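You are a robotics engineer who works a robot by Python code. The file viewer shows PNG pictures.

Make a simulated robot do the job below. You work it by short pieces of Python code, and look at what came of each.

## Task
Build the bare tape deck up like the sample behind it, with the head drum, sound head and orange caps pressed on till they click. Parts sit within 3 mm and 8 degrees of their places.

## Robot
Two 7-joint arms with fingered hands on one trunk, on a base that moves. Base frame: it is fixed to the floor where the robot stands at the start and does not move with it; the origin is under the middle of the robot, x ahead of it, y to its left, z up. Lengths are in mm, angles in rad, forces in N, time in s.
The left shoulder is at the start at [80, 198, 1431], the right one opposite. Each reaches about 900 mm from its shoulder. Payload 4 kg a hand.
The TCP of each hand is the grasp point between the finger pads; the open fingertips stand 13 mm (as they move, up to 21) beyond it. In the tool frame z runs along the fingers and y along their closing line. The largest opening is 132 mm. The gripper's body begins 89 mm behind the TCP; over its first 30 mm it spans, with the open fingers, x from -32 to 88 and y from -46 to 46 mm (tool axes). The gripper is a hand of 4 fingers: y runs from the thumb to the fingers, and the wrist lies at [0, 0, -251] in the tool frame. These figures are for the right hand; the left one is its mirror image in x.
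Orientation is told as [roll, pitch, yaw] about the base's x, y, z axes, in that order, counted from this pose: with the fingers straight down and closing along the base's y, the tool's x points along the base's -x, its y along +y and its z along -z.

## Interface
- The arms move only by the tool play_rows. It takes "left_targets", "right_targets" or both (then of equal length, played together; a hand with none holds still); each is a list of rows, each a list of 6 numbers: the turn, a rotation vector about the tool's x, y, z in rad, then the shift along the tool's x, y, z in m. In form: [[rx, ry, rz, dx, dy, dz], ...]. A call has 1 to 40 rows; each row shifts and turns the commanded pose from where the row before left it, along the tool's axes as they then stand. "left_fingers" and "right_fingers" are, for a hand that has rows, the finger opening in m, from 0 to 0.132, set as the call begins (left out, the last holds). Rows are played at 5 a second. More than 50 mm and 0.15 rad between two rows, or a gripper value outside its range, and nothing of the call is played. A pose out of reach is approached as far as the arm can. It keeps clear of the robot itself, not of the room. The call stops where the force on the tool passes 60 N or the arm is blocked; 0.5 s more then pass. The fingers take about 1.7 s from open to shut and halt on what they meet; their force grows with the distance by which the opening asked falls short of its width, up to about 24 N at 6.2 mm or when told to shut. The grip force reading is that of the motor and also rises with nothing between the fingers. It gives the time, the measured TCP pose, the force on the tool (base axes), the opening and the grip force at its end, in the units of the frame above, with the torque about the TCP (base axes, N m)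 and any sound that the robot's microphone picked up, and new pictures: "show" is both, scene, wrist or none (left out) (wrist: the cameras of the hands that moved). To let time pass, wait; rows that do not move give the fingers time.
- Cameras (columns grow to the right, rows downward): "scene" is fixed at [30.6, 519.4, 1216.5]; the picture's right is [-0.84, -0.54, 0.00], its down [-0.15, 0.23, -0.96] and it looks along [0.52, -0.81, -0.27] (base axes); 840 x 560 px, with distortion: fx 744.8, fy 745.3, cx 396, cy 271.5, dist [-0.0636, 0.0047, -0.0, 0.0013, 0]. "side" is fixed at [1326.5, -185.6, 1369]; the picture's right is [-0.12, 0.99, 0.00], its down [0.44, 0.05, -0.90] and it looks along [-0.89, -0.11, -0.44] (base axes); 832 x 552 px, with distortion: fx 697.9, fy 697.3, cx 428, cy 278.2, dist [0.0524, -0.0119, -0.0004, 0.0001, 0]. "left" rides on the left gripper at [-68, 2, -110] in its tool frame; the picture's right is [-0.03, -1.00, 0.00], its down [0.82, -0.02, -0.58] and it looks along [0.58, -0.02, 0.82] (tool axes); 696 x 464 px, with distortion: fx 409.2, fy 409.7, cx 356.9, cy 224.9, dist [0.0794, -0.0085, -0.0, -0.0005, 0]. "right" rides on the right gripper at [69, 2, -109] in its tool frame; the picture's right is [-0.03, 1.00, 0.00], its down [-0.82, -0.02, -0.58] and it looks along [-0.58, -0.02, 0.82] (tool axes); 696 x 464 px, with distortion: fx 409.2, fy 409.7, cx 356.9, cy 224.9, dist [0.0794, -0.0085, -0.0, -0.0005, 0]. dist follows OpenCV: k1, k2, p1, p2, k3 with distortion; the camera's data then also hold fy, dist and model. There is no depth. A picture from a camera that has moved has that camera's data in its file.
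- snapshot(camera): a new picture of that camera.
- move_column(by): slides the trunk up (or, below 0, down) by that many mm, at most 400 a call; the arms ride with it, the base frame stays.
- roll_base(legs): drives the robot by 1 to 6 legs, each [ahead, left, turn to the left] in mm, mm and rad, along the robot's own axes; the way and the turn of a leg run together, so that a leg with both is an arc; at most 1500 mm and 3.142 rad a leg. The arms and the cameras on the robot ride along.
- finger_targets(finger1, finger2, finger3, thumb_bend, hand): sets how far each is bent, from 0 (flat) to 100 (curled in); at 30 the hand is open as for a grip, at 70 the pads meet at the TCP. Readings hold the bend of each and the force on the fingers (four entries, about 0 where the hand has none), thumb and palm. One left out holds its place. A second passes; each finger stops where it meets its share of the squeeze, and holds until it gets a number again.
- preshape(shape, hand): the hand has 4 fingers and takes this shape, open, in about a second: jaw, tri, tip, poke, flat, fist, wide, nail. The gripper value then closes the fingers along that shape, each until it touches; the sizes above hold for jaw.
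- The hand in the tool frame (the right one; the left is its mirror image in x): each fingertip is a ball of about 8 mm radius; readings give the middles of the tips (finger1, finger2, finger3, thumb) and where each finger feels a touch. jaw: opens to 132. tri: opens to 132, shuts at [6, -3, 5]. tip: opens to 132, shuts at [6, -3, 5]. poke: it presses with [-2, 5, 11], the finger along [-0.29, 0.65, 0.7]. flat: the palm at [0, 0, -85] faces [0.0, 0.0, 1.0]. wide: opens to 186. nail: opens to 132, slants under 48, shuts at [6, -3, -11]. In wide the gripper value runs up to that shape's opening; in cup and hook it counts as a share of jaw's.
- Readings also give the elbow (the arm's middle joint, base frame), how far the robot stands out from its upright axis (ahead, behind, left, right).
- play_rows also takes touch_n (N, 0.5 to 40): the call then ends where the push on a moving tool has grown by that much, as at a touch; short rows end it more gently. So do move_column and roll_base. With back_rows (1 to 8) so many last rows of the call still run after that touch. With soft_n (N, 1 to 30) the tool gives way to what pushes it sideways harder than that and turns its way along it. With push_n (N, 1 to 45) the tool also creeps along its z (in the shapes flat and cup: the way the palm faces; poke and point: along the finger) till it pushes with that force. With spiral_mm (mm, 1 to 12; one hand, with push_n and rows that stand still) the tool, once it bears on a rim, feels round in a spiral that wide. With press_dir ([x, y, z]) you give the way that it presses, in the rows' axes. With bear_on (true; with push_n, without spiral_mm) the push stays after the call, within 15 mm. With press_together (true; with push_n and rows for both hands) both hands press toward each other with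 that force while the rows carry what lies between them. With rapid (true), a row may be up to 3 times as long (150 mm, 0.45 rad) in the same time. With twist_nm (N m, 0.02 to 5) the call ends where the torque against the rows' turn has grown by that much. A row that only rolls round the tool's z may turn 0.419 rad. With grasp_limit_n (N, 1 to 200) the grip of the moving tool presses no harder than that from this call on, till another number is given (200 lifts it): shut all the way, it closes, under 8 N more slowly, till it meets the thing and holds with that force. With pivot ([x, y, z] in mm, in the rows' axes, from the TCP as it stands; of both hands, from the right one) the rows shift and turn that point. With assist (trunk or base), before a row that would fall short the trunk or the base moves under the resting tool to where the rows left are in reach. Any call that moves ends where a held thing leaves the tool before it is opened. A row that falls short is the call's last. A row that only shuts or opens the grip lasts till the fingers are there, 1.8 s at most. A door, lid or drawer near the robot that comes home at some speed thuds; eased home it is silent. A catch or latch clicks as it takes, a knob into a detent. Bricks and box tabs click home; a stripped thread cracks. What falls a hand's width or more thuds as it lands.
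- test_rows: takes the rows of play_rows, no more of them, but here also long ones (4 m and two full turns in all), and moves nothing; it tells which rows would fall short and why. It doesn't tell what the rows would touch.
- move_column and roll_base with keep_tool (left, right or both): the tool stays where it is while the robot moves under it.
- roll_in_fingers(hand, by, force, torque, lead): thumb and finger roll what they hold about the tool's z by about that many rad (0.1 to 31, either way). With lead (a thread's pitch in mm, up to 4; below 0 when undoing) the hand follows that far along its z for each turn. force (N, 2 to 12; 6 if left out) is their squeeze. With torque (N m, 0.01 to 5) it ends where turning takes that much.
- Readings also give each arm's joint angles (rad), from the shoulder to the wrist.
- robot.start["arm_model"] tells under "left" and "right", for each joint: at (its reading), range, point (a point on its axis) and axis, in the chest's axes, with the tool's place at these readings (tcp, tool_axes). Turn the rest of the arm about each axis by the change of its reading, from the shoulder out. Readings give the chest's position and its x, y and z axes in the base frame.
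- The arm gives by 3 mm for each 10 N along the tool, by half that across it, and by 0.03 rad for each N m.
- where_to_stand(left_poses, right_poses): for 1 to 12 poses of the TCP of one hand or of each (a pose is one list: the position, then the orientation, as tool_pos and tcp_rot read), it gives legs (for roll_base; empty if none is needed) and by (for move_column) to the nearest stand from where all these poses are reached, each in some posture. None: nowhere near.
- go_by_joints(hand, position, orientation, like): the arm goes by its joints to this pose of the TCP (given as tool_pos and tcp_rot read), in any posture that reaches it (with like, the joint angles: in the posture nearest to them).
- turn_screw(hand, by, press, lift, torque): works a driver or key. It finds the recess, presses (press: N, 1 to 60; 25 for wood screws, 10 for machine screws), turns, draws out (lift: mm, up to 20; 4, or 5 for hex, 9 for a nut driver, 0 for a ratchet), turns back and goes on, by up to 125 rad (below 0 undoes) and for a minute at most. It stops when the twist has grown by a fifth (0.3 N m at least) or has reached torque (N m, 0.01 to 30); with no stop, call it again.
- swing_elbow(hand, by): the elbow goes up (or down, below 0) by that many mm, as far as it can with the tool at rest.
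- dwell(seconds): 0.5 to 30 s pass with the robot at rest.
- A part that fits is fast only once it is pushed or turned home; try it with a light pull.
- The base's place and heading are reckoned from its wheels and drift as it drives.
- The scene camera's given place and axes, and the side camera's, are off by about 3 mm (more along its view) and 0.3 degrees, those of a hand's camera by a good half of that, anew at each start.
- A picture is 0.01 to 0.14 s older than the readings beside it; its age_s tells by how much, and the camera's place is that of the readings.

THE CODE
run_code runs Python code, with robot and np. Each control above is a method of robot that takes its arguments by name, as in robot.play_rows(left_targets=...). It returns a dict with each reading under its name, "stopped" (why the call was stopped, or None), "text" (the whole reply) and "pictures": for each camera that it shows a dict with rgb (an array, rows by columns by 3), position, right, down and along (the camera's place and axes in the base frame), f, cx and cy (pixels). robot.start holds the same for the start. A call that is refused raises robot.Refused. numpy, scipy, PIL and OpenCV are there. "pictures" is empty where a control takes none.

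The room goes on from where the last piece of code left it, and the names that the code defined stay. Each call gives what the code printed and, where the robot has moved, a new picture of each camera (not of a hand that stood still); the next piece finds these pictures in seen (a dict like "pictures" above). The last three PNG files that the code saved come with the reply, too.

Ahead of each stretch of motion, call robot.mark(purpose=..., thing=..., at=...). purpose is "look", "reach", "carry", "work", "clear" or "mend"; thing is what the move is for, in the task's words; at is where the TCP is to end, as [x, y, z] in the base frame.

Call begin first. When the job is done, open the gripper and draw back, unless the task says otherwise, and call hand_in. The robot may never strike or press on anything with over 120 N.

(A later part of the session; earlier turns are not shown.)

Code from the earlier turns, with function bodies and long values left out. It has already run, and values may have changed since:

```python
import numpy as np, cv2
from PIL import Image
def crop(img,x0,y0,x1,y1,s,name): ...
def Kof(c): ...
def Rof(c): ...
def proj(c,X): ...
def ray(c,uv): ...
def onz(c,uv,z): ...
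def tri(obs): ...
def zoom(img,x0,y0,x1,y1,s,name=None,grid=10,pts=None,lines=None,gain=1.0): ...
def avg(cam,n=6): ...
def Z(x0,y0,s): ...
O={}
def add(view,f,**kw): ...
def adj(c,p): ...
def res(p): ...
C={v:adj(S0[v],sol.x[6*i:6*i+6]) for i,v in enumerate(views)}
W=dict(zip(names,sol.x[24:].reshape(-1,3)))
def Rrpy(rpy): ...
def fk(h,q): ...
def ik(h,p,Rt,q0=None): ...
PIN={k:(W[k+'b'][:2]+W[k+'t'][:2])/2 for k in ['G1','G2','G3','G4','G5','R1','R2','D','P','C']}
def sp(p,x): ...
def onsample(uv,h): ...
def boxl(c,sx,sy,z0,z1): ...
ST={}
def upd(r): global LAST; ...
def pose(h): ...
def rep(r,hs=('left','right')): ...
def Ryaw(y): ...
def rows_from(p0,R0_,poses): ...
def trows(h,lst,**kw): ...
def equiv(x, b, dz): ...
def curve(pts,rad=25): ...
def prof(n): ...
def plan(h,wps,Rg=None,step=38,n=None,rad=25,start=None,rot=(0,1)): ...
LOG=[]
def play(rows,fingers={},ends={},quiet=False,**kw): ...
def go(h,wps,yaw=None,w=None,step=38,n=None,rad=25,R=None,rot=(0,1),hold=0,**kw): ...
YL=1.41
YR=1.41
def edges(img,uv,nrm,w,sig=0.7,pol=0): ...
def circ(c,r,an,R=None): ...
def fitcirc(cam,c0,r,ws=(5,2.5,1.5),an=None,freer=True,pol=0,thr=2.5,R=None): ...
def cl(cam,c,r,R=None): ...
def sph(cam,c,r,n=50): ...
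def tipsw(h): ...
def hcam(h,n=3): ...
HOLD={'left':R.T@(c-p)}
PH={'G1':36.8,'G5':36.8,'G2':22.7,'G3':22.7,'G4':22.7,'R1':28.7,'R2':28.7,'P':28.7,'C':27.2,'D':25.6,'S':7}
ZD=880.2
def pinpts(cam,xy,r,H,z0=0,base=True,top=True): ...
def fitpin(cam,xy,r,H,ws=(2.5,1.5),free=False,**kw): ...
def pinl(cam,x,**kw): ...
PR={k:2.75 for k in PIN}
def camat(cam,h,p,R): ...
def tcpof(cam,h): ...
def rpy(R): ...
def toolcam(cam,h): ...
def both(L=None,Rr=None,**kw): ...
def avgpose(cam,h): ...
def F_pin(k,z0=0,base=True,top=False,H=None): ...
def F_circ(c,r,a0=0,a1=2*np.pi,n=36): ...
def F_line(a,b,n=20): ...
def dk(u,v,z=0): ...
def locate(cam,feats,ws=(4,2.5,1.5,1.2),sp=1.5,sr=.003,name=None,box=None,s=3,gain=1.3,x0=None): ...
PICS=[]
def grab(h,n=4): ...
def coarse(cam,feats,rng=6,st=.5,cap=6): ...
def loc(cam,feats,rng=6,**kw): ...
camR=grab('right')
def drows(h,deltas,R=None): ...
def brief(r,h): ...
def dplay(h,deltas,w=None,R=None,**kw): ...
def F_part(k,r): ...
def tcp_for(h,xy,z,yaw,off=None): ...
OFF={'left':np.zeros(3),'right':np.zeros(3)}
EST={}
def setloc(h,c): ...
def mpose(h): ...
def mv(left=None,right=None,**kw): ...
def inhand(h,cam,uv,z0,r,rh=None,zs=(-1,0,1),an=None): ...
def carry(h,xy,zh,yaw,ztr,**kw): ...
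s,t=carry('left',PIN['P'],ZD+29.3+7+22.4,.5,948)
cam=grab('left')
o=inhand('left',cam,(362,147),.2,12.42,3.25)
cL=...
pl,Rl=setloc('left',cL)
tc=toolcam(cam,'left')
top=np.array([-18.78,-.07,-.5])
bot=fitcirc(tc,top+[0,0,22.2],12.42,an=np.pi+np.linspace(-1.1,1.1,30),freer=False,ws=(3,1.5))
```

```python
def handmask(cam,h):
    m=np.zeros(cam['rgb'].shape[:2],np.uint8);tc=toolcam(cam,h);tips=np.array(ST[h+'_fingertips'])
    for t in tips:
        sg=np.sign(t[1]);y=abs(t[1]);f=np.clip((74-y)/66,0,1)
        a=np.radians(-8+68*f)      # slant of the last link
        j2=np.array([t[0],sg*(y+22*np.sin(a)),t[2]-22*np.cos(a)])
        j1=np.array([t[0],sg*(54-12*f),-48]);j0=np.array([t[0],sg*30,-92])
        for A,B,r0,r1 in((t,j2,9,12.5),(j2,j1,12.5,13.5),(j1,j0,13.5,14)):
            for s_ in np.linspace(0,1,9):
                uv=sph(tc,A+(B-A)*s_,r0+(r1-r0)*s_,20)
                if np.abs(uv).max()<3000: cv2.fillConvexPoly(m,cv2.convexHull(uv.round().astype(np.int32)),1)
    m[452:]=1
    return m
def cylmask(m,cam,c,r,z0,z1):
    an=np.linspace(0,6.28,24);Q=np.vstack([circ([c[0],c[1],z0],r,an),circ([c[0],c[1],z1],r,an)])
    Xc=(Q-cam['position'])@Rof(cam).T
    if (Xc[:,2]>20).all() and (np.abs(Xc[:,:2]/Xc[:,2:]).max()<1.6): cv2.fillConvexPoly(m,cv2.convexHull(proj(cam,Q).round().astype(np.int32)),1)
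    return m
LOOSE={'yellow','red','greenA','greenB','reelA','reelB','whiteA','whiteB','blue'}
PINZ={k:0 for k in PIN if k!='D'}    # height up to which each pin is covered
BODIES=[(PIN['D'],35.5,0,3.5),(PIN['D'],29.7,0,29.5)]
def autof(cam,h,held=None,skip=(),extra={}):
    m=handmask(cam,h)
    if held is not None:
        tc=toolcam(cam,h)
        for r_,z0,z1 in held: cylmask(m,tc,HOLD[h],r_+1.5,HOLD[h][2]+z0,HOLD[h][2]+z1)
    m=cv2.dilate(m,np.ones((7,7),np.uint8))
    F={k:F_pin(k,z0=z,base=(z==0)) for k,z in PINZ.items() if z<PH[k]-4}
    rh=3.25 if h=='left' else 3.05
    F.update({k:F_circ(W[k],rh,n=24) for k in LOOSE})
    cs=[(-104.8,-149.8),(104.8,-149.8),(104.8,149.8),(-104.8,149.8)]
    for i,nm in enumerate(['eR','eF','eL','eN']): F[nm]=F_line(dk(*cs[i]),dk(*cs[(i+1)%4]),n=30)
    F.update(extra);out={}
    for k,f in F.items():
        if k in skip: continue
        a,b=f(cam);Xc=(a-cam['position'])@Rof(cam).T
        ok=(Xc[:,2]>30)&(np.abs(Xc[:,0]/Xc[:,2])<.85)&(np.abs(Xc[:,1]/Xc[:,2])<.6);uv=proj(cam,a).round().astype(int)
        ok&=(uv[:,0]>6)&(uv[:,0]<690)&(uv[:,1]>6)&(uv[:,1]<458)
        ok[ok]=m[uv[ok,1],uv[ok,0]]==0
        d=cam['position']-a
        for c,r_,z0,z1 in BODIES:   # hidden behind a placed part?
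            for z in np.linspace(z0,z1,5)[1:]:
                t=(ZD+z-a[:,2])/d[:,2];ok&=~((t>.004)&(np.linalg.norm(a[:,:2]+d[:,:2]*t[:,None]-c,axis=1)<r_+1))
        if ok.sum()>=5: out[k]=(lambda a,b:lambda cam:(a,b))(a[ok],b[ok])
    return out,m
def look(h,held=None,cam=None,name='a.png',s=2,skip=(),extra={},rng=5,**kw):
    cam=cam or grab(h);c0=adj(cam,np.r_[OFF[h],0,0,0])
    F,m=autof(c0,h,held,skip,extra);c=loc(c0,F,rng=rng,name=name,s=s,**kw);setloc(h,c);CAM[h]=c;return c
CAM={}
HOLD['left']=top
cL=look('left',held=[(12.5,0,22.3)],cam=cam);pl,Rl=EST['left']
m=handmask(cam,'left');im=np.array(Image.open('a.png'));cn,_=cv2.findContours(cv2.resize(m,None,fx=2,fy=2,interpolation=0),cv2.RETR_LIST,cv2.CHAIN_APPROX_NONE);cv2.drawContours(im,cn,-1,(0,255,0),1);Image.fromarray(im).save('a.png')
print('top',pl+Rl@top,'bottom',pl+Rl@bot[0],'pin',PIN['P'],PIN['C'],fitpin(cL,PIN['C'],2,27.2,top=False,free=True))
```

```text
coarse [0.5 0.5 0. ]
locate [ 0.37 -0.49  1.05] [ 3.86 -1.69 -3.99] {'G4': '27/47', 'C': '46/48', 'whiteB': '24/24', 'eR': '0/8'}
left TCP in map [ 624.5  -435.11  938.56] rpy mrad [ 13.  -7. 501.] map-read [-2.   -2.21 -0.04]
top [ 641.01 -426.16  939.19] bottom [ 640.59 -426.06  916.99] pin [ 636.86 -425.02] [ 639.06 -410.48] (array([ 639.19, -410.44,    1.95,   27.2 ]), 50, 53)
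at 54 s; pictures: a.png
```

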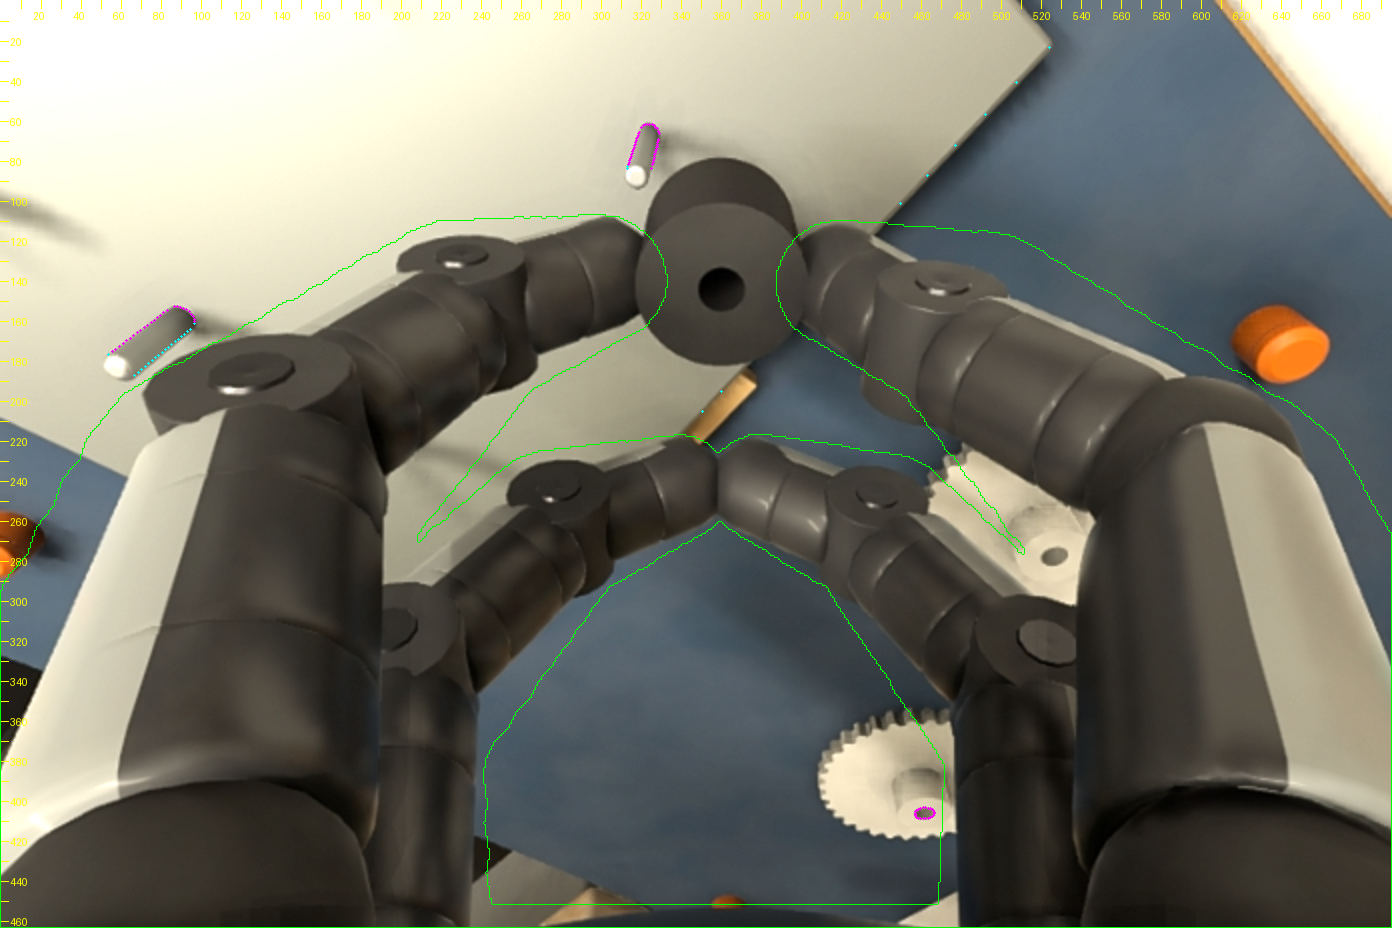

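```python
for k in PR:
    if k not in('D','C'):PR[k]=2.63
def insert(h,dxy,gap,depth,touch=4,over=1.5,**kw):
    # lateral correction while coming down through the gap, then straight down
    dxy=np.array(dxy,float);g=max(gap-2,1)
    d=[[*(dxy*.65),-g*.35],[*(dxy*.35),-g*.4],[0,0,-g*.25]]
    rest=gap-g+depth+over;n=int(np.ceil((rest-3)/4));d+=[[0,0,-(rest-3)/n]]*n+[[0,0,-1.5]]*2
    z0=pose(h)[0][2];r=dplay(h,d,R=mpose(h)[1],touch_n=touch,**kw);EST.pop(h,None)
    print('went down',round(z0-pose(h)[0][2],1),'of',round(gap+depth,1),'rows',len(d));return r
robot.mark(purpose='carry',thing='black pinch roller',at=[623,-432,902])
r=insert('left',[-3.6,.75],916.8-909.5,29.3)
```

```text
t 57.0 stopped: stopped in row 13 (left hand): the force on the tool changed by as much as was asked; the commanded pose now lies on the row's line, as far along as the tool got tool_pos=[623.1, -435.3, 902.1] contact_force=[-0.9, 1.6, 2.7] ft_torque=[0.04, -0.06, 0.05] width=17.4 grasp_force=9.0 finger forces=[10.6, 0.0, 0.0, 0.1, 8.2, 0.0]
  >> left_touch [[-18.7, 13.6, 5.0], None, None, [-18.8, -10.9, 4.3]]
  >> stopped in row 13 (left hand) the force on the tool changed by as much as was asked; the commanded pose now lies on the row's line, as far along as the tool got
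went down 36.5 of 36.6 rows 13
at 57 s; pictures: scene, left, side
```

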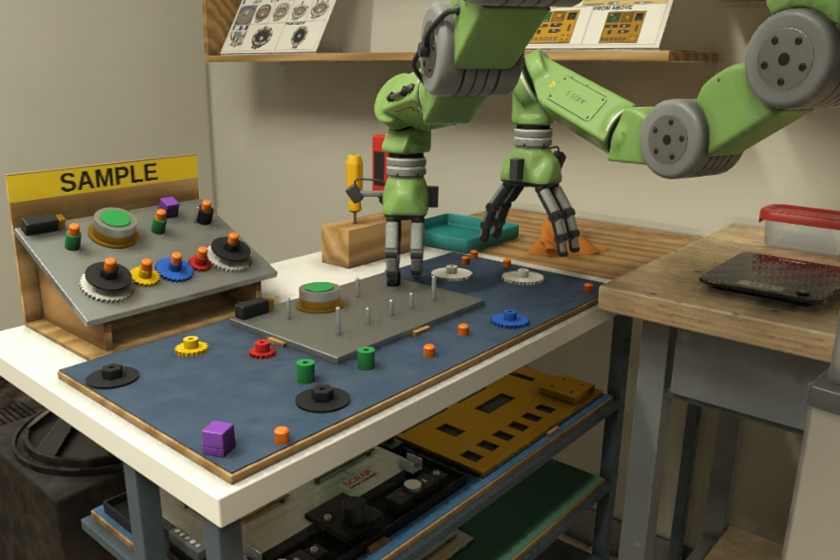

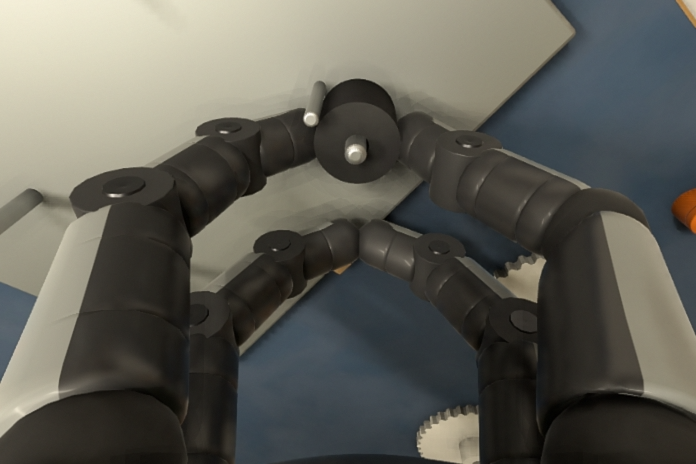

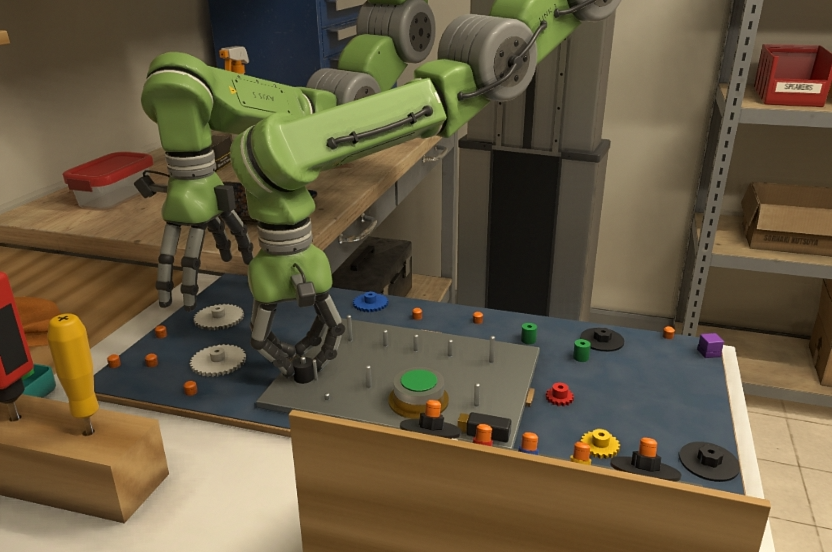

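```python
PINZ['P']=22.3;BODIES.append((PIN['P'],12.5,0,22.3))
OFF['right']=np.array([-3.5,-1,0.]);cR=look('right',name=None)
def topview(cam,c,z,rad,s=8):
    g=np.arange(-rad,rad,1/s);X,Y=np.meshgrid(-g,-g,indexing='ij')
    uv=proj(cam,np.stack([c[0]+X.ravel(),c[1]+Y.ravel(),np.full(X.size,z)],1)).astype(np.float32).reshape(*X.shape,2)
    return cv2.remap(cam['rgb'],uv[...,0].copy(),uv[...,1].copy(),cv2.INTER_CUBIC)
def polar(cam,c,z,r0,r1,n=720):
    rs=np.arange(r0,r1,.1);an=np.arange(n)*2*np.pi/n
    Q=np.stack([c[0]+np.outer(rs,np.cos(an)).ravel(),c[1]+np.outer(rs,np.sin(an)).ravel(),np.full(len(rs)*n,z)],1)
    uv=proj(cam,Q).astype(np.float32).reshape(len(rs),n,2)
    return cv2.remap(cam['rgb'],uv[...,0].copy(),uv[...,1].copy(),cv2.INTER_CUBIC),rs,an
cprev=[c for h,t,c,p in PICS if h=='left' and abs(t-47.2)<.1][0]
cprev=loc(cprev,{'black':F_part('black',12.42),'red':F_part('red',3.25),'redh':F_part('red',9.1),'yellow':F_part('yellow',3.25),'G1':F_pin('G1'),'R1':F_pin('R1')})
cblue=loc(camR,{'G4':F_pin('G4'),'G3':F_pin('G3'),'blue':F_circ(W['blue'],3.05),'drum':F_circ(W['drum'],21.2)},rng=8)
ims=[]
for cam_,k,r0,r1 in[(cprev,'red',11,20),(cprev,'yellow',17,26),(cblue,'blue',21,30),(cR,'whiteB',28,37)]:
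    c=fitcirc(cam_,W[k],3.15,ws=(2,1.5))[0];print(k,c)
    for z in (875.2,876.4):
        a,rs,an=polar(cam_,c,z,r0,r1,1440);a=a.copy();a[::10,::6]=[255,0,255];ims.append(a)
Image.fromarray(np.vstack(ims)).save('a.png')
```

```text
coarse [-1.5 -1.5  0. ]
locate [-1.85 -2.58  1.35] [ 0.66  1.27 -1.8 ] {'G5': '38/49', 'whiteB': '23/24', 'eR': '19/20', 'eN': '9/10'}
right TCP in map [ 486.62 -602.84  940.27] rpy mrad [   3.    0. 1402.] map-read [-4.58 -2.44  2.17]
coarse [-3.  1.  0.]
locate [-2.84  1.99  0.75] [-2.03 -1.42 -2.16] {'black': '35/36', 'red': '36/36', 'redh': '36/36', 'yellow': '36/36', 'G1': '63/69', 'R1': '41/57'}
coarse [-6. -3.  0.]
locate [-6.05 -2.4  -1.77] [ 2.18 -0.45 -2.13] {'G4': '43/47', 'G3': '47/47', 'blue': '36/36', 'drum': '21/36'}
red [ 626.44 -115.2   886.24]
yellow [709.38 -76.   886.33]
blue [ 420.61 -386.78  886.22]
whiteB [ 490.13 -594.89  885.78]
at 57 s; pictures: a.png
```

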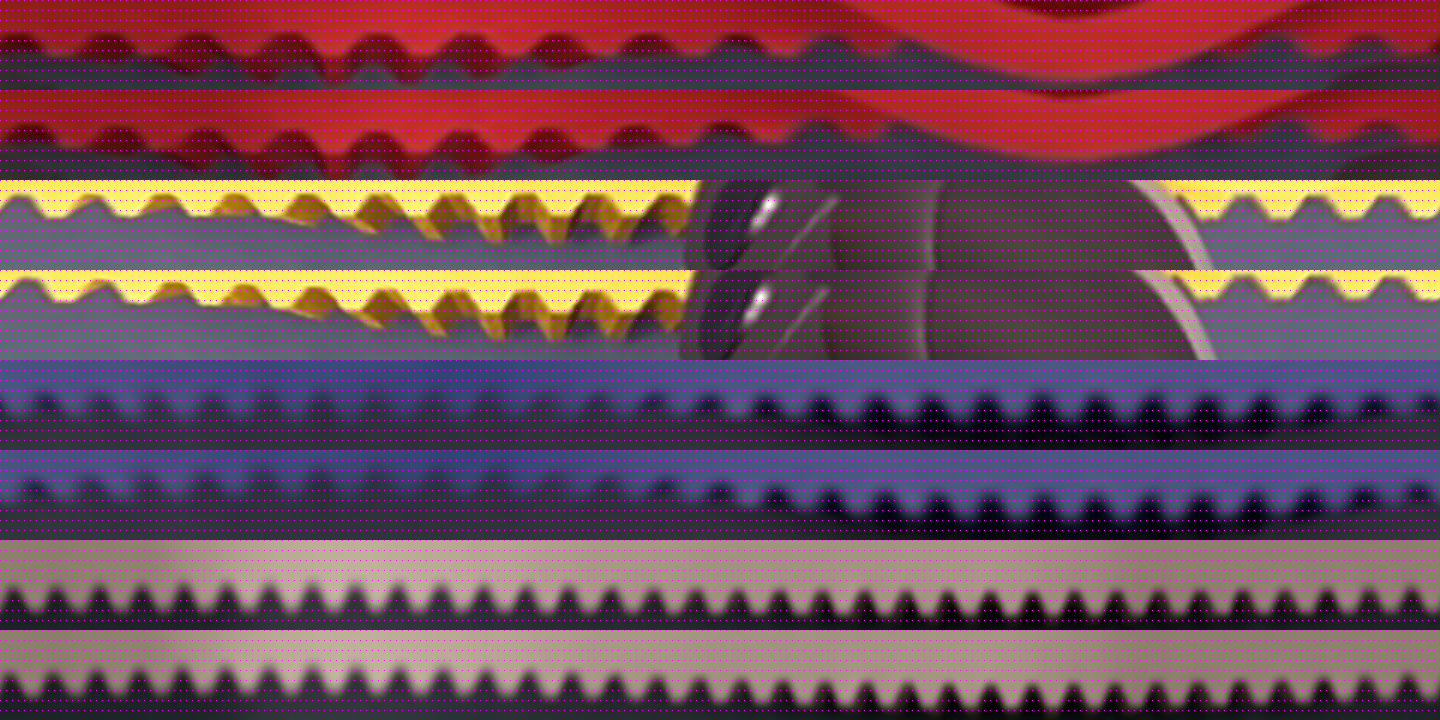

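```python
for k in('whiteA','whiteB','blue','red','yellow'):W[k][2]=886.25
W['whiteB'][:2]=(onz(C['scene'],O['whiteB']['scene'],886.25)[:2]+onz(C['side'],O['whiteB']['side'],886.25)[:2])/2
cR=look('right',cam=PICS[-1][2],name=None);c=fitcirc(cR,W['whiteB'],3.1,ws=(2,1.5))[0];print(c,W['whiteB'],fitcirc(cR,c,9.1,ws=(2,1.5)))
GEAR={'red':(16,14.4,16.7),'yellow':(20,18.5,20.9),'blue':(26,24.3,26.8),'white':(34,32.8,35.2)}
def leave(h,t,yaw,w,ztr=945,wait=2,**kw):
    p,R=mpose(h);t=np.array(t,float);d=t-p;d[2]=0;L=np.linalg.norm(d);d/=L
    return dict(wps=[np.r_[p[:2],ztr],np.r_[(t-d*min(50,L*.4))[:2],max(ztr,t[2])],t],yaw=yaw,w=w,wait=wait,rot=(.1,.9),**kw)
tl=tcp_for('left',W['yellow'],918,YL);tr=tcp_for('right',c,889.3,YR)
robot.mark(purpose='clear',thing='black pinch roller',at=tl.round().tolist())
r=mv(left=leave('left',tl,YL,31,ztr=942),right=dict(wps=[tr+[0,0,22],tr],yaw=YR,w=29,wait=4,step=10,rad=14))
```

```text
coarse [-0.5 -0.5  0. ]
locate [-1.29  1.8  -1.81] [-3.09  0.18 -5.1 ] {'G4': '9/11', 'G5': '52/52', 'whiteB': '24/24', 'eR': '19/20', 'eN': '0/11'}
right TCP in map [ 486.44 -600.37  939.04] rpy mrad [   1.    4. 1399.] map-read [-4.76  0.03  0.94]
[ 489.83 -593.43  886.25] [ 489.73 -593.44  886.25] (array([ 489.81, -593.53,  886.25]), np.float64(9.053544293654161), 58, 72)
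left t 63.1 stopped: None tool_pos=[708.6, -89.5, 914.5] contact_force=[-0.4, 0.0, -0.1] ft_torque=[0.0, 0.01, 0.03] width=31.4 grasp_force=0.1 finger forces=[0.0, 0.0, 0.0, 0.0, 0.0, 0.1]
   tips [[-18.2, 23.9, 4.9], [18.1, 22.9, 4.7], [18.1, -22.7, 5.0], [-17.5, -23.1, 5.4]] read+off-aim [ 0.04  2.05 -3.54] j [ 0.12  0.57 -0.03  1.29  2.29  2.31 -0.87]
right t 63.1 stopped: None tool_pos=[498.5, -575.0, 890.8] contact_force=[-0.8, 0.9, 6.9] ft_torque=[-0.11, 0.2, -0.02] width=29.1 grasp_force=0.1 finger forces=[6.4, 0.0, 0.0, 0.0, 0.1, 0.0]
  >> right_touch [[17.6, 22.0, 14.7], None, None, None]
   tips [[17.8, 23.2, 5.1], [-17.5, 21.4, 4.7], [-18.2, -22.0, 4.9], [17.7, -23.8, 5.3]] read+off-aim [1.03 0.69 2.44] j [ 0.15  0.04  0.62  1.14  2.33  2.25 -1.07]
at 63 s; pictures: scene, right, left, side
```

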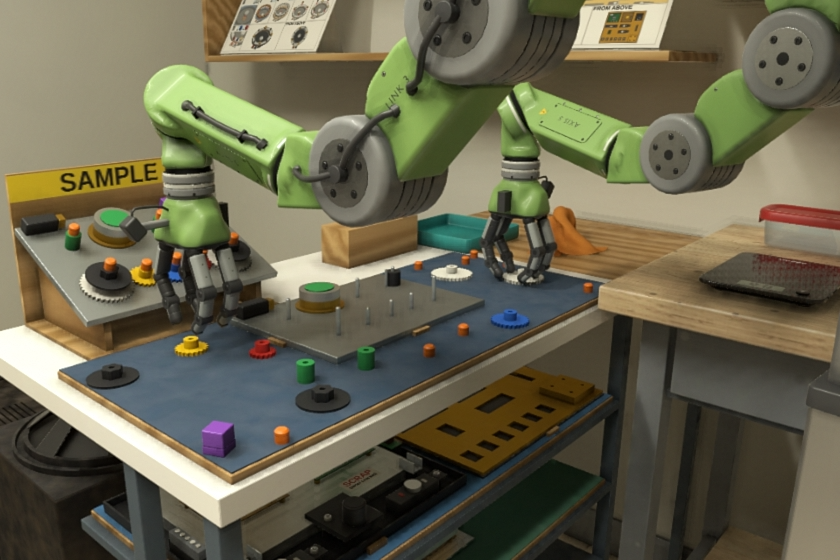

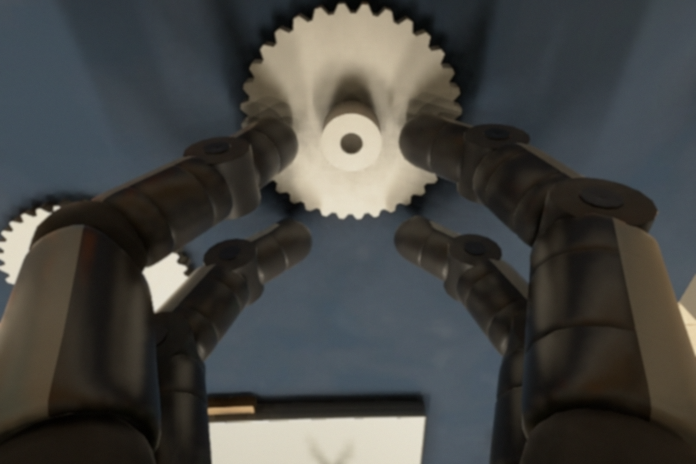

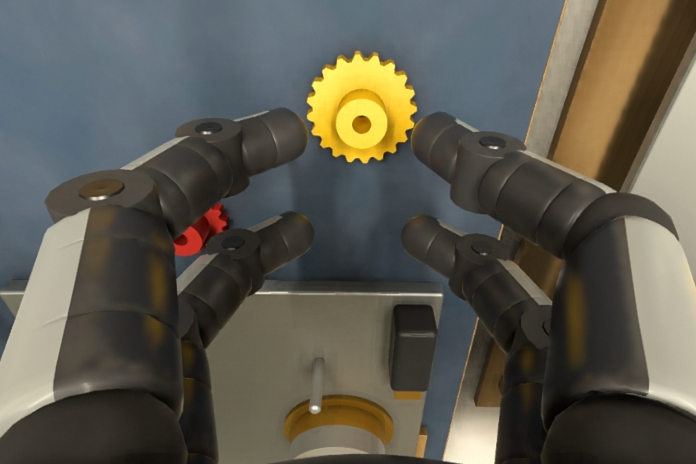

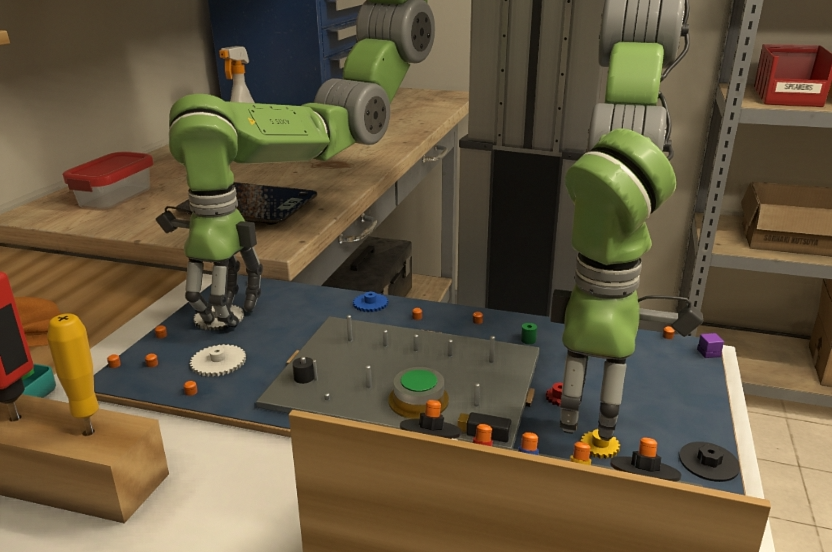

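```python
LOOSE-={'whiteB'}
cL=look('left',name=None);c=fitcirc(cL,W['yellow'],3.25,ws=(2,1.5))[0];print(c,fitcirc(cL,c,9.1,ws=(2,1.5)))
cam=grab('right');o=inhand('right',cam,(351,143),3.6,9.07,3.1)
tl=tcp_for('left',c,890.0,YL);pr,Rr=mpose('right')
robot.mark(purpose='reach',thing='yellow gear',at=tl.round().tolist())
r=mv(left=dict(wps=[tl+[0,0,12],tl],yaw=YL,step=9,rad=8),right=dict(wps=[pr+[0,0,1.4]]),grasp_limit_n=10)
def pinch(h,pair='near',b=76):
    kw=dict(finger1=b,thumb_bend=b) if pair=='near' else dict(finger2=b,finger3=b)
    r=upd(robot.finger_targets(hand=h,**kw));print(h,end=' ');brief(r,h);print('   tips',ST[h+'_fingertips'],ST[h+'_bend']);return r
r=pinch('left')
```

```text
coarse [0. 2. 0.]
locate [0.57 2.83 0.86] [-1.13  2.06 -2.46] {'R1': '40/57', 'yellow': '24/24', 'eF': '6/13', 'eL': '11/11'}
left TCP in map [706.57 -88.92 914.88] rpy mrad [   6.    2. 1398.] map-read [-2.03  0.58  0.38]
[709.43 -76.04 886.25] (array([709.44, -76.02, 886.25]), np.float64(9.044905169527333), 72, 72)
[[19.99  0.64  2.6   8.87 69.   19.96  0.65]
 [19.54  0.62  3.6   8.95 69.   19.51  0.62]
 [19.1   0.59  4.6   9.03 69.   19.07  0.6 ]]
left t 65.1 stopped: None tool_pos=[708.2, -97.8, 889.7] contact_force=[0.1, -0.1, 0.5] ft_torque=[0.02, 0.03, 0.02] width=31.4 grasp_force=0.1 finger forces=[0.1, 0.0, 0.0, 0.0, 0.1, 0.0]
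   tips [[-18.2, 23.9, 4.9], [18.1, 22.9, 4.7], [18.1, -22.7, 5.0], [-17.5, -23.1, 5.4]] read+off-aim [-0.38 -3.41  0.08] j [ 0.11  0.57 -0.07  1.25  2.37  2.19 -0.76]
right t 65.1 stopped: None tool_pos=[496.2, -574.5, 891.1] contact_force=[-0.6, -0.2, 0.2] ft_torque=[-0.01, 0.01, 0.02] width=29.4 grasp_force=0.0 finger forces=[0.4, 0.0, 0.1, 0.1, 0.0, 0.1]
  >> right_touch [[18.8, 23.4, 15.8], None, None, None]
   tips [[17.1, 24.0, 6.1], [-17.5, 21.4, 4.7], [-18.2, -22.0, 4.9], [17.5, -22.6, 5.7]] read+off-aim [-1.27  1.19  1.34] j [ 0.15  0.03  0.62  1.15  2.33  2.26 -1.08]
left t 66.1 stopped: None tool_pos=[708.2, -97.7, 890.1] contact_force=[0.4, 0.0, 1.2] ft_torque=[0.0, 0.01, 0.02] width=22.0 grasp_force=4.6 finger forces=[4.1, 0.1, 0.0, 0.0, 4.1, 0.0]
  >> left_mean force [-0.23, 0.06, 0.01]
  >> left_touch [[-23.1, 19.9, 14.3], None, None, [-18.2, -19.6, 14.4]]
   tips [[-18.4, 21.3, 4.8], [18.1, 22.9, 4.7], [18.1, -22.7, 5.0], [-18.1, -17.1, 5.8]] [62.0, 61.0, 61.0, 66.0]
at 66 s; pictures: scene, left, side
```

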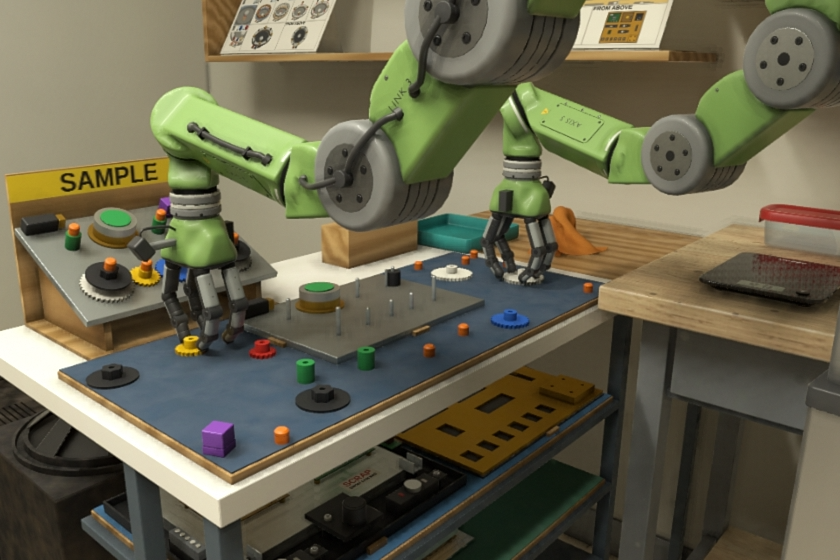

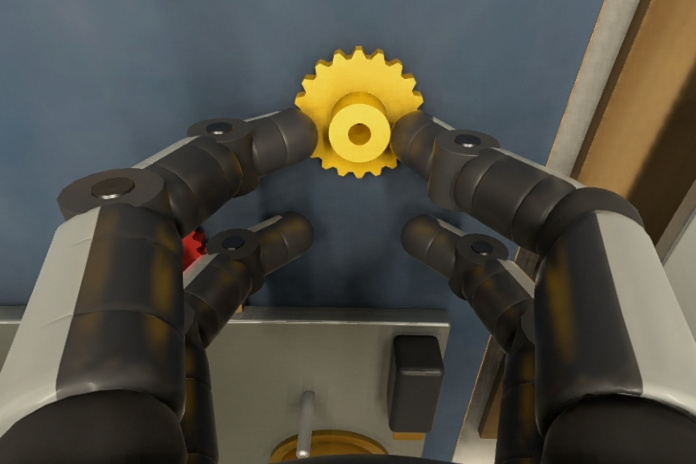

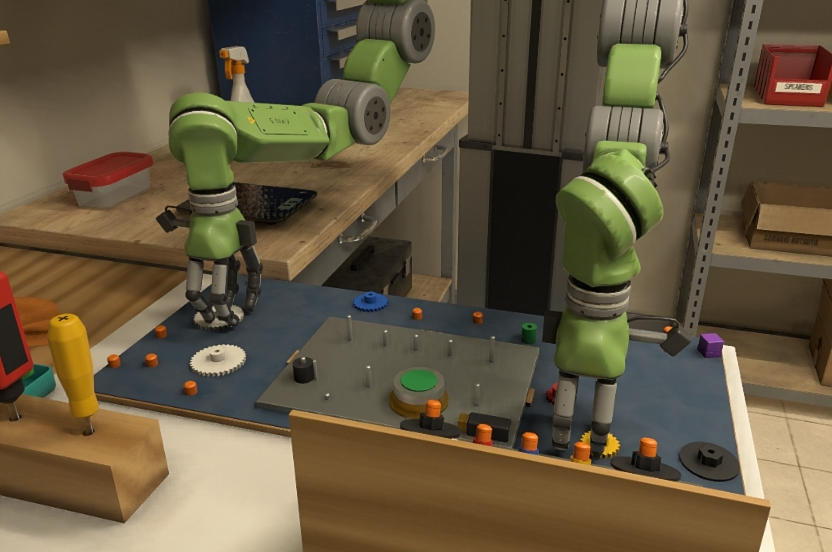

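```python
import re
aim=EST['left'];print('aim',aim[0])
cL=look('left',name=None,skip=('yellow',))
o=inhand('left',CAM['left'],(359,134),3.6,9.05,3.25);print(fitcirc(cL,onz(cL,(359,134),886.25),3.25))
for t in LOG[-12:]:
    g=lambda k:re.search(k+r': (.*)',t).group(1)
    print(g('time_s'),g('robot x, y, heading'),g('chest position'),g('left_tool_pos'),g('left_joint angles'))
zoom(CAM['left']['rgb'],260,40,460,200,6,'a.png',gain=1.3)
```

```text
aim [706.55 -93.81 890.  ]
coarse [ 0. -1.  0.]
locate [-0.44 -2.07 -0.29] [ 1.09 -0.8  -0.99] {'R1': '25/53', 'eF': '6/10', 'eL': '9/12'}
left TCP in map [705.38 -98.51 889.77] rpy mrad [  -6.   -0. 1416.] map-read [-2.82 -0.81 -0.33]
[[-20.58   0.32   2.6    8.93  72.   -20.57   0.32]
 [-20.16   0.3    3.6    9.01  72.   -20.15   0.31]
 [-19.74   0.28   4.6    9.09  72.   -19.73   0.29]]
(array([708.2 , -78.53, 886.25]), np.float64(3.344387171638088), 72, 72)
26.6 [68.2, -179.1, -0.277] [72.5, -180.6, 1432.3] [624.8, -63.8, 939.1] [0.155, 0.298, -0.044, 1.674, 2.171, 2.491, -1.016]
31.1 [68.2, -179.1, -0.277] [75.1, -179.4, 1433.7] [624.6, -62.3, 939.3] [0.155, 0.295, -0.044, 1.679, 2.168, 2.494, -1.019]
33.7 [68.2, -179.1, -0.277] [74.8, -180.7, 1432.6] [625.0, -62.3, 939.1] [0.155, 0.293, -0.042, 1.681, 2.168, 2.496, -1.021]
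34.8 [68.2, -179.0, -0.277] [76.3, -178.6, 1432.6] [627.7, -63.8, 938.4] [0.155, 0.291, -0.042, 1.682, 2.166, 2.496, -1.021]
40.9 [68.2, -179.1, -0.277] [72.0, -181.4, 1432.8] [624.5, -64.5, 945.1] [0.155, 0.295, -0.033, 1.682, 2.145, 2.524, -1.042]
47.2 [68.2, -179.1, -0.277] [72.3, -180.1, 1389.5] [624.2, -68.7, 918.8] [0.148, 0.337, -0.084, 1.745, 2.042, 2.649, -1.136]
48.5 [68.2, -179.1, -0.277] [72.3, -180.1, 1389.5] [626.7, -76.9, 892.5] [0.119, 0.354, -0.134, 1.691, 2.176, 2.466, -0.771]
49.6 [68.2, -179.1, -0.277] [72.4, -180.1, 1389.5] [626.6, -76.8, 892.6] [0.119, 0.353, -0.133, 1.693, 2.178, 2.464, -0.771]
53.6 [68.2, -179.1, -0.277] [73.2, -181.9, 1390.5] [626.5, -432.9, 938.6] [-0.508, 1.03, -0.204, 0.785, 2.489, 1.97, -0.929]
57.0 [68.2, -179.0, -0.277] [72.7, -181.4, 1390.0] [623.1, -435.3, 902.1] [-0.513, 1.093, -0.244, 0.593, 2.597, 1.742, -0.81]
63.1 [68.2, -179.0, -0.277] [71.5, -180.4, 1389.5] [708.6, -89.5, 914.5] [0.124, 0.574, -0.033, 1.288, 2.293, 2.314, -0.866]
65.1 [68.2, -179.1, -0.277] [73.6, -180.7, 1390.6] [708.2, -97.8, 889.7] [0.112, 0.574, -0.066, 1.255, 2.374, 2.189, -0.757]
at 66 s; pictures: a.png
```

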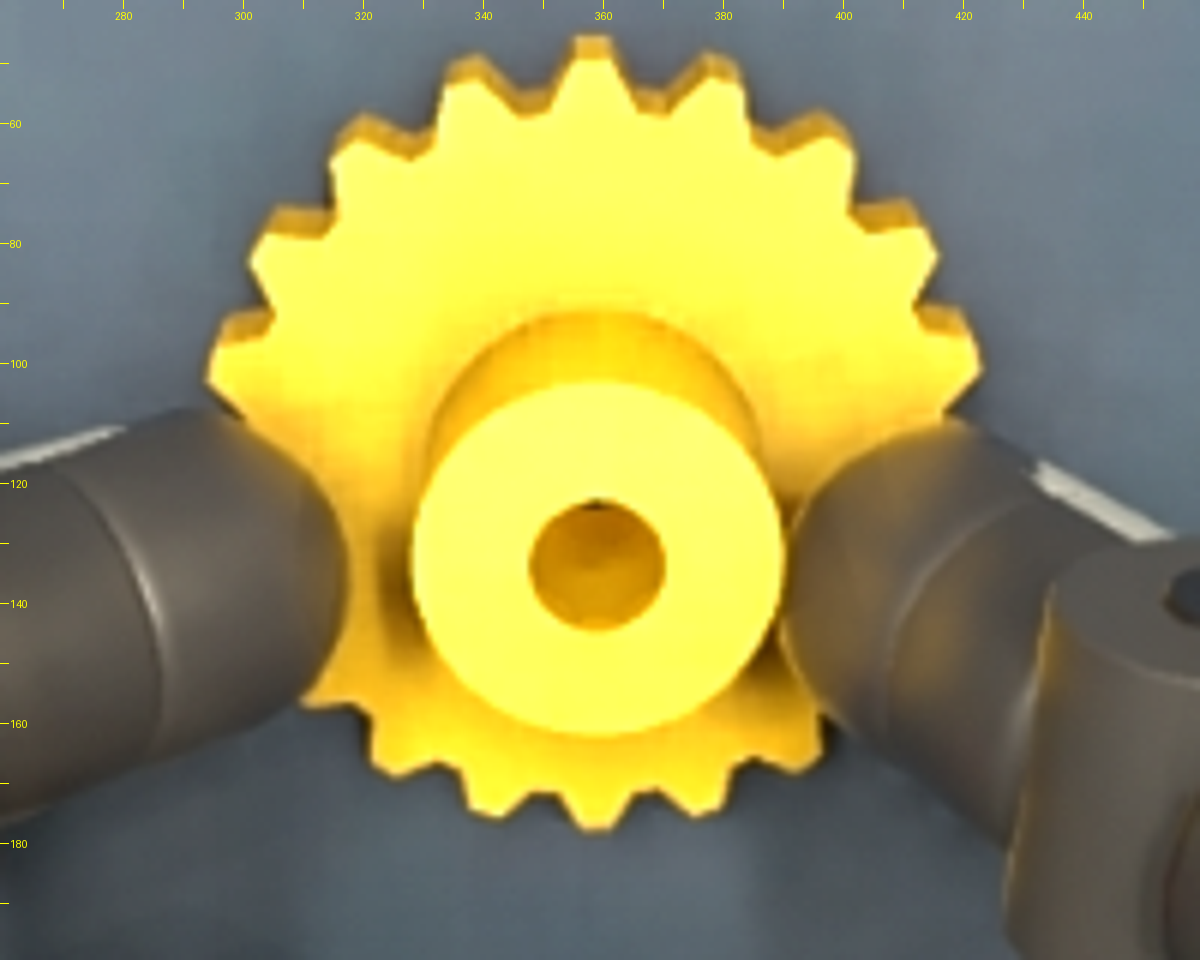

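```python
pl,Rl=mpose('left');t=pl+Rl@[-2.1,0,0]+[0,0,1.2]
robot.mark(purpose='mend',thing='yellow gear',at=t.round().tolist())
r=mv(left=dict(wps=[t],w=29,wait=1,n=2))
r=pinch('left')
cam=grab('left');o=inhand('left',cam,(359,138),4.6,9.05,3.25)
```

```text
left t 67.8 stopped: None tool_pos=[708.8, -93.3, 891.9] contact_force=[0.7, -1.1, -0.7] ft_torque=[-0.04, 0.01, -0.01] width=29.4 grasp_force=0.0 finger forces=[0.1, 0.0, 0.0, 0.0, 0.1, 0.1]
   tips [[-17.7, 22.0, 4.8], [18.1, 22.9, 4.7], [18.1, -22.7, 5.0], [-17.6, -23.7, 6.3]] read+off-aim [0.28 2.33 0.6 ] j [ 0.12  0.57 -0.06  1.26  2.37  2.19 -0.77]
left t 69.3 stopped: None tool_pos=[709.0, -93.4, 892.0] contact_force=[0.7, 0.0, 0.5] ft_torque=[-0.01, -0.04, 0.01] width=13.4 grasp_force=4.7 finger forces=[4.9, 0.0, 0.0, 0.1, 5.5, 0.1]
  >> left_mean force [0.19, -0.07, 0.39]
  >> left_touch [[-17.5, 12.3, 4.3], None, None, [-18.9, -4.1, 4.6]]
   tips [[-17.4, 17.7, 4.0], [18.1, 22.9, 4.7], [18.1, -22.7, 5.0], [-17.9, -9.8, 5.0]] [64.0, 61.0, 61.0, 68.0]
[[-18.66   0.66   3.6    9.52  22.   -18.5    0.41]
 [-18.8    0.91   4.6    9.32  22.   -18.34   0.79]
 [-17.49   0.29   5.6    9.29  15.   -17.62   0.38]]
at 69 s; pictures: scene, left, side
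```

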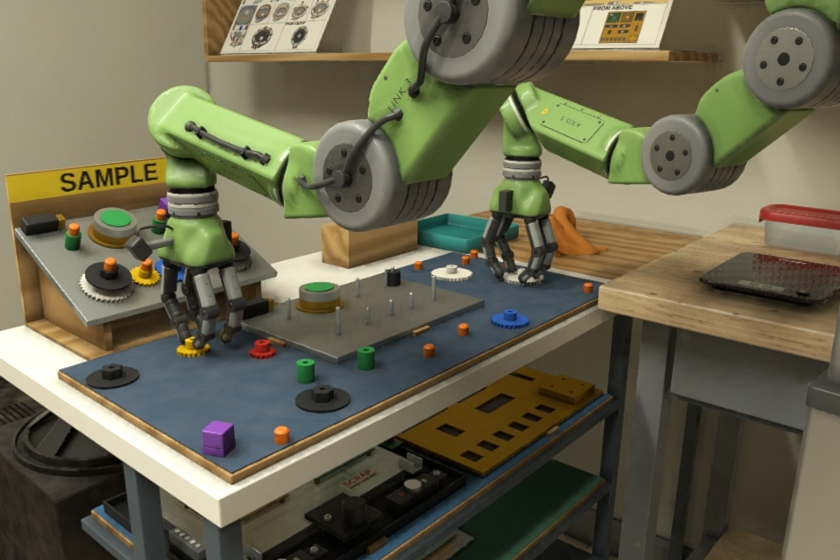

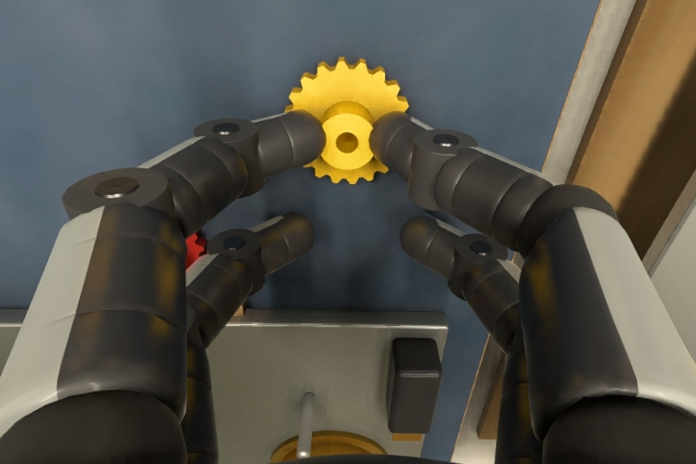

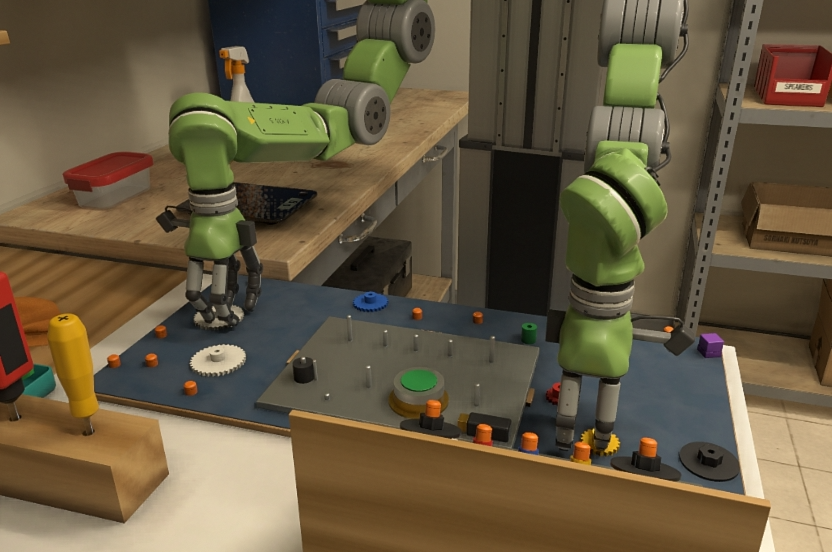

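```python
LOOSE-={'yellow'}
an2=np.r_[np.linspace(-.8,.8,18),np.pi+np.linspace(-.8,.8,18)]
o=inhand('left',cam,(346,142),5,9.05,3.25,an=an2)
robot.mark(purpose='reach',thing='white reel gear',at=pose('right')[0].round().tolist())
r=pinch('right')
camr=grab('right');o=inhand('right',camr,(351,143),5,9.05,3.1,an=an2)
```

```text
[[-17.24   3.93   4.     8.93  36.   -17.24   3.94]
 [-16.8    3.95   5.     9.01  36.   -16.8    3.95]
 [-16.35   3.96   6.     9.09  36.   -16.35   3.96]]
right t 70.6 stopped: None tool_pos=[496.3, -574.5, 891.5] contact_force=[0.7, 0.7, 1.0] ft_torque=[-0.01, 0.03, 0.04] width=13.5 grasp_force=4.6 finger forces=[4.9, 0.0, 0.0, 0.0, 5.5, 0.0]
  >> right_mean force [0.49, 0.0, 0.36]
  >> right_touch [[18.4, 13.7, 5.3], None, None, [20.3, -5.2, 5.0]]
   tips [[17.8, 18.0, 5.3], [-17.5, 21.4, 4.7], [-18.2, -22.0, 4.9], [17.9, -10.2, 5.4]] [64.0, 61.0, 61.0, 68.0]
[[19.72  0.88  4.    9.19  5.   19.49  0.45]
 [19.15  0.58  5.    9.24  4.   19.05  0.42]
 [18.6   1.2   6.    9.43  7.   18.63  0.41]]
at 71 s; pictures: scene, right, side
```

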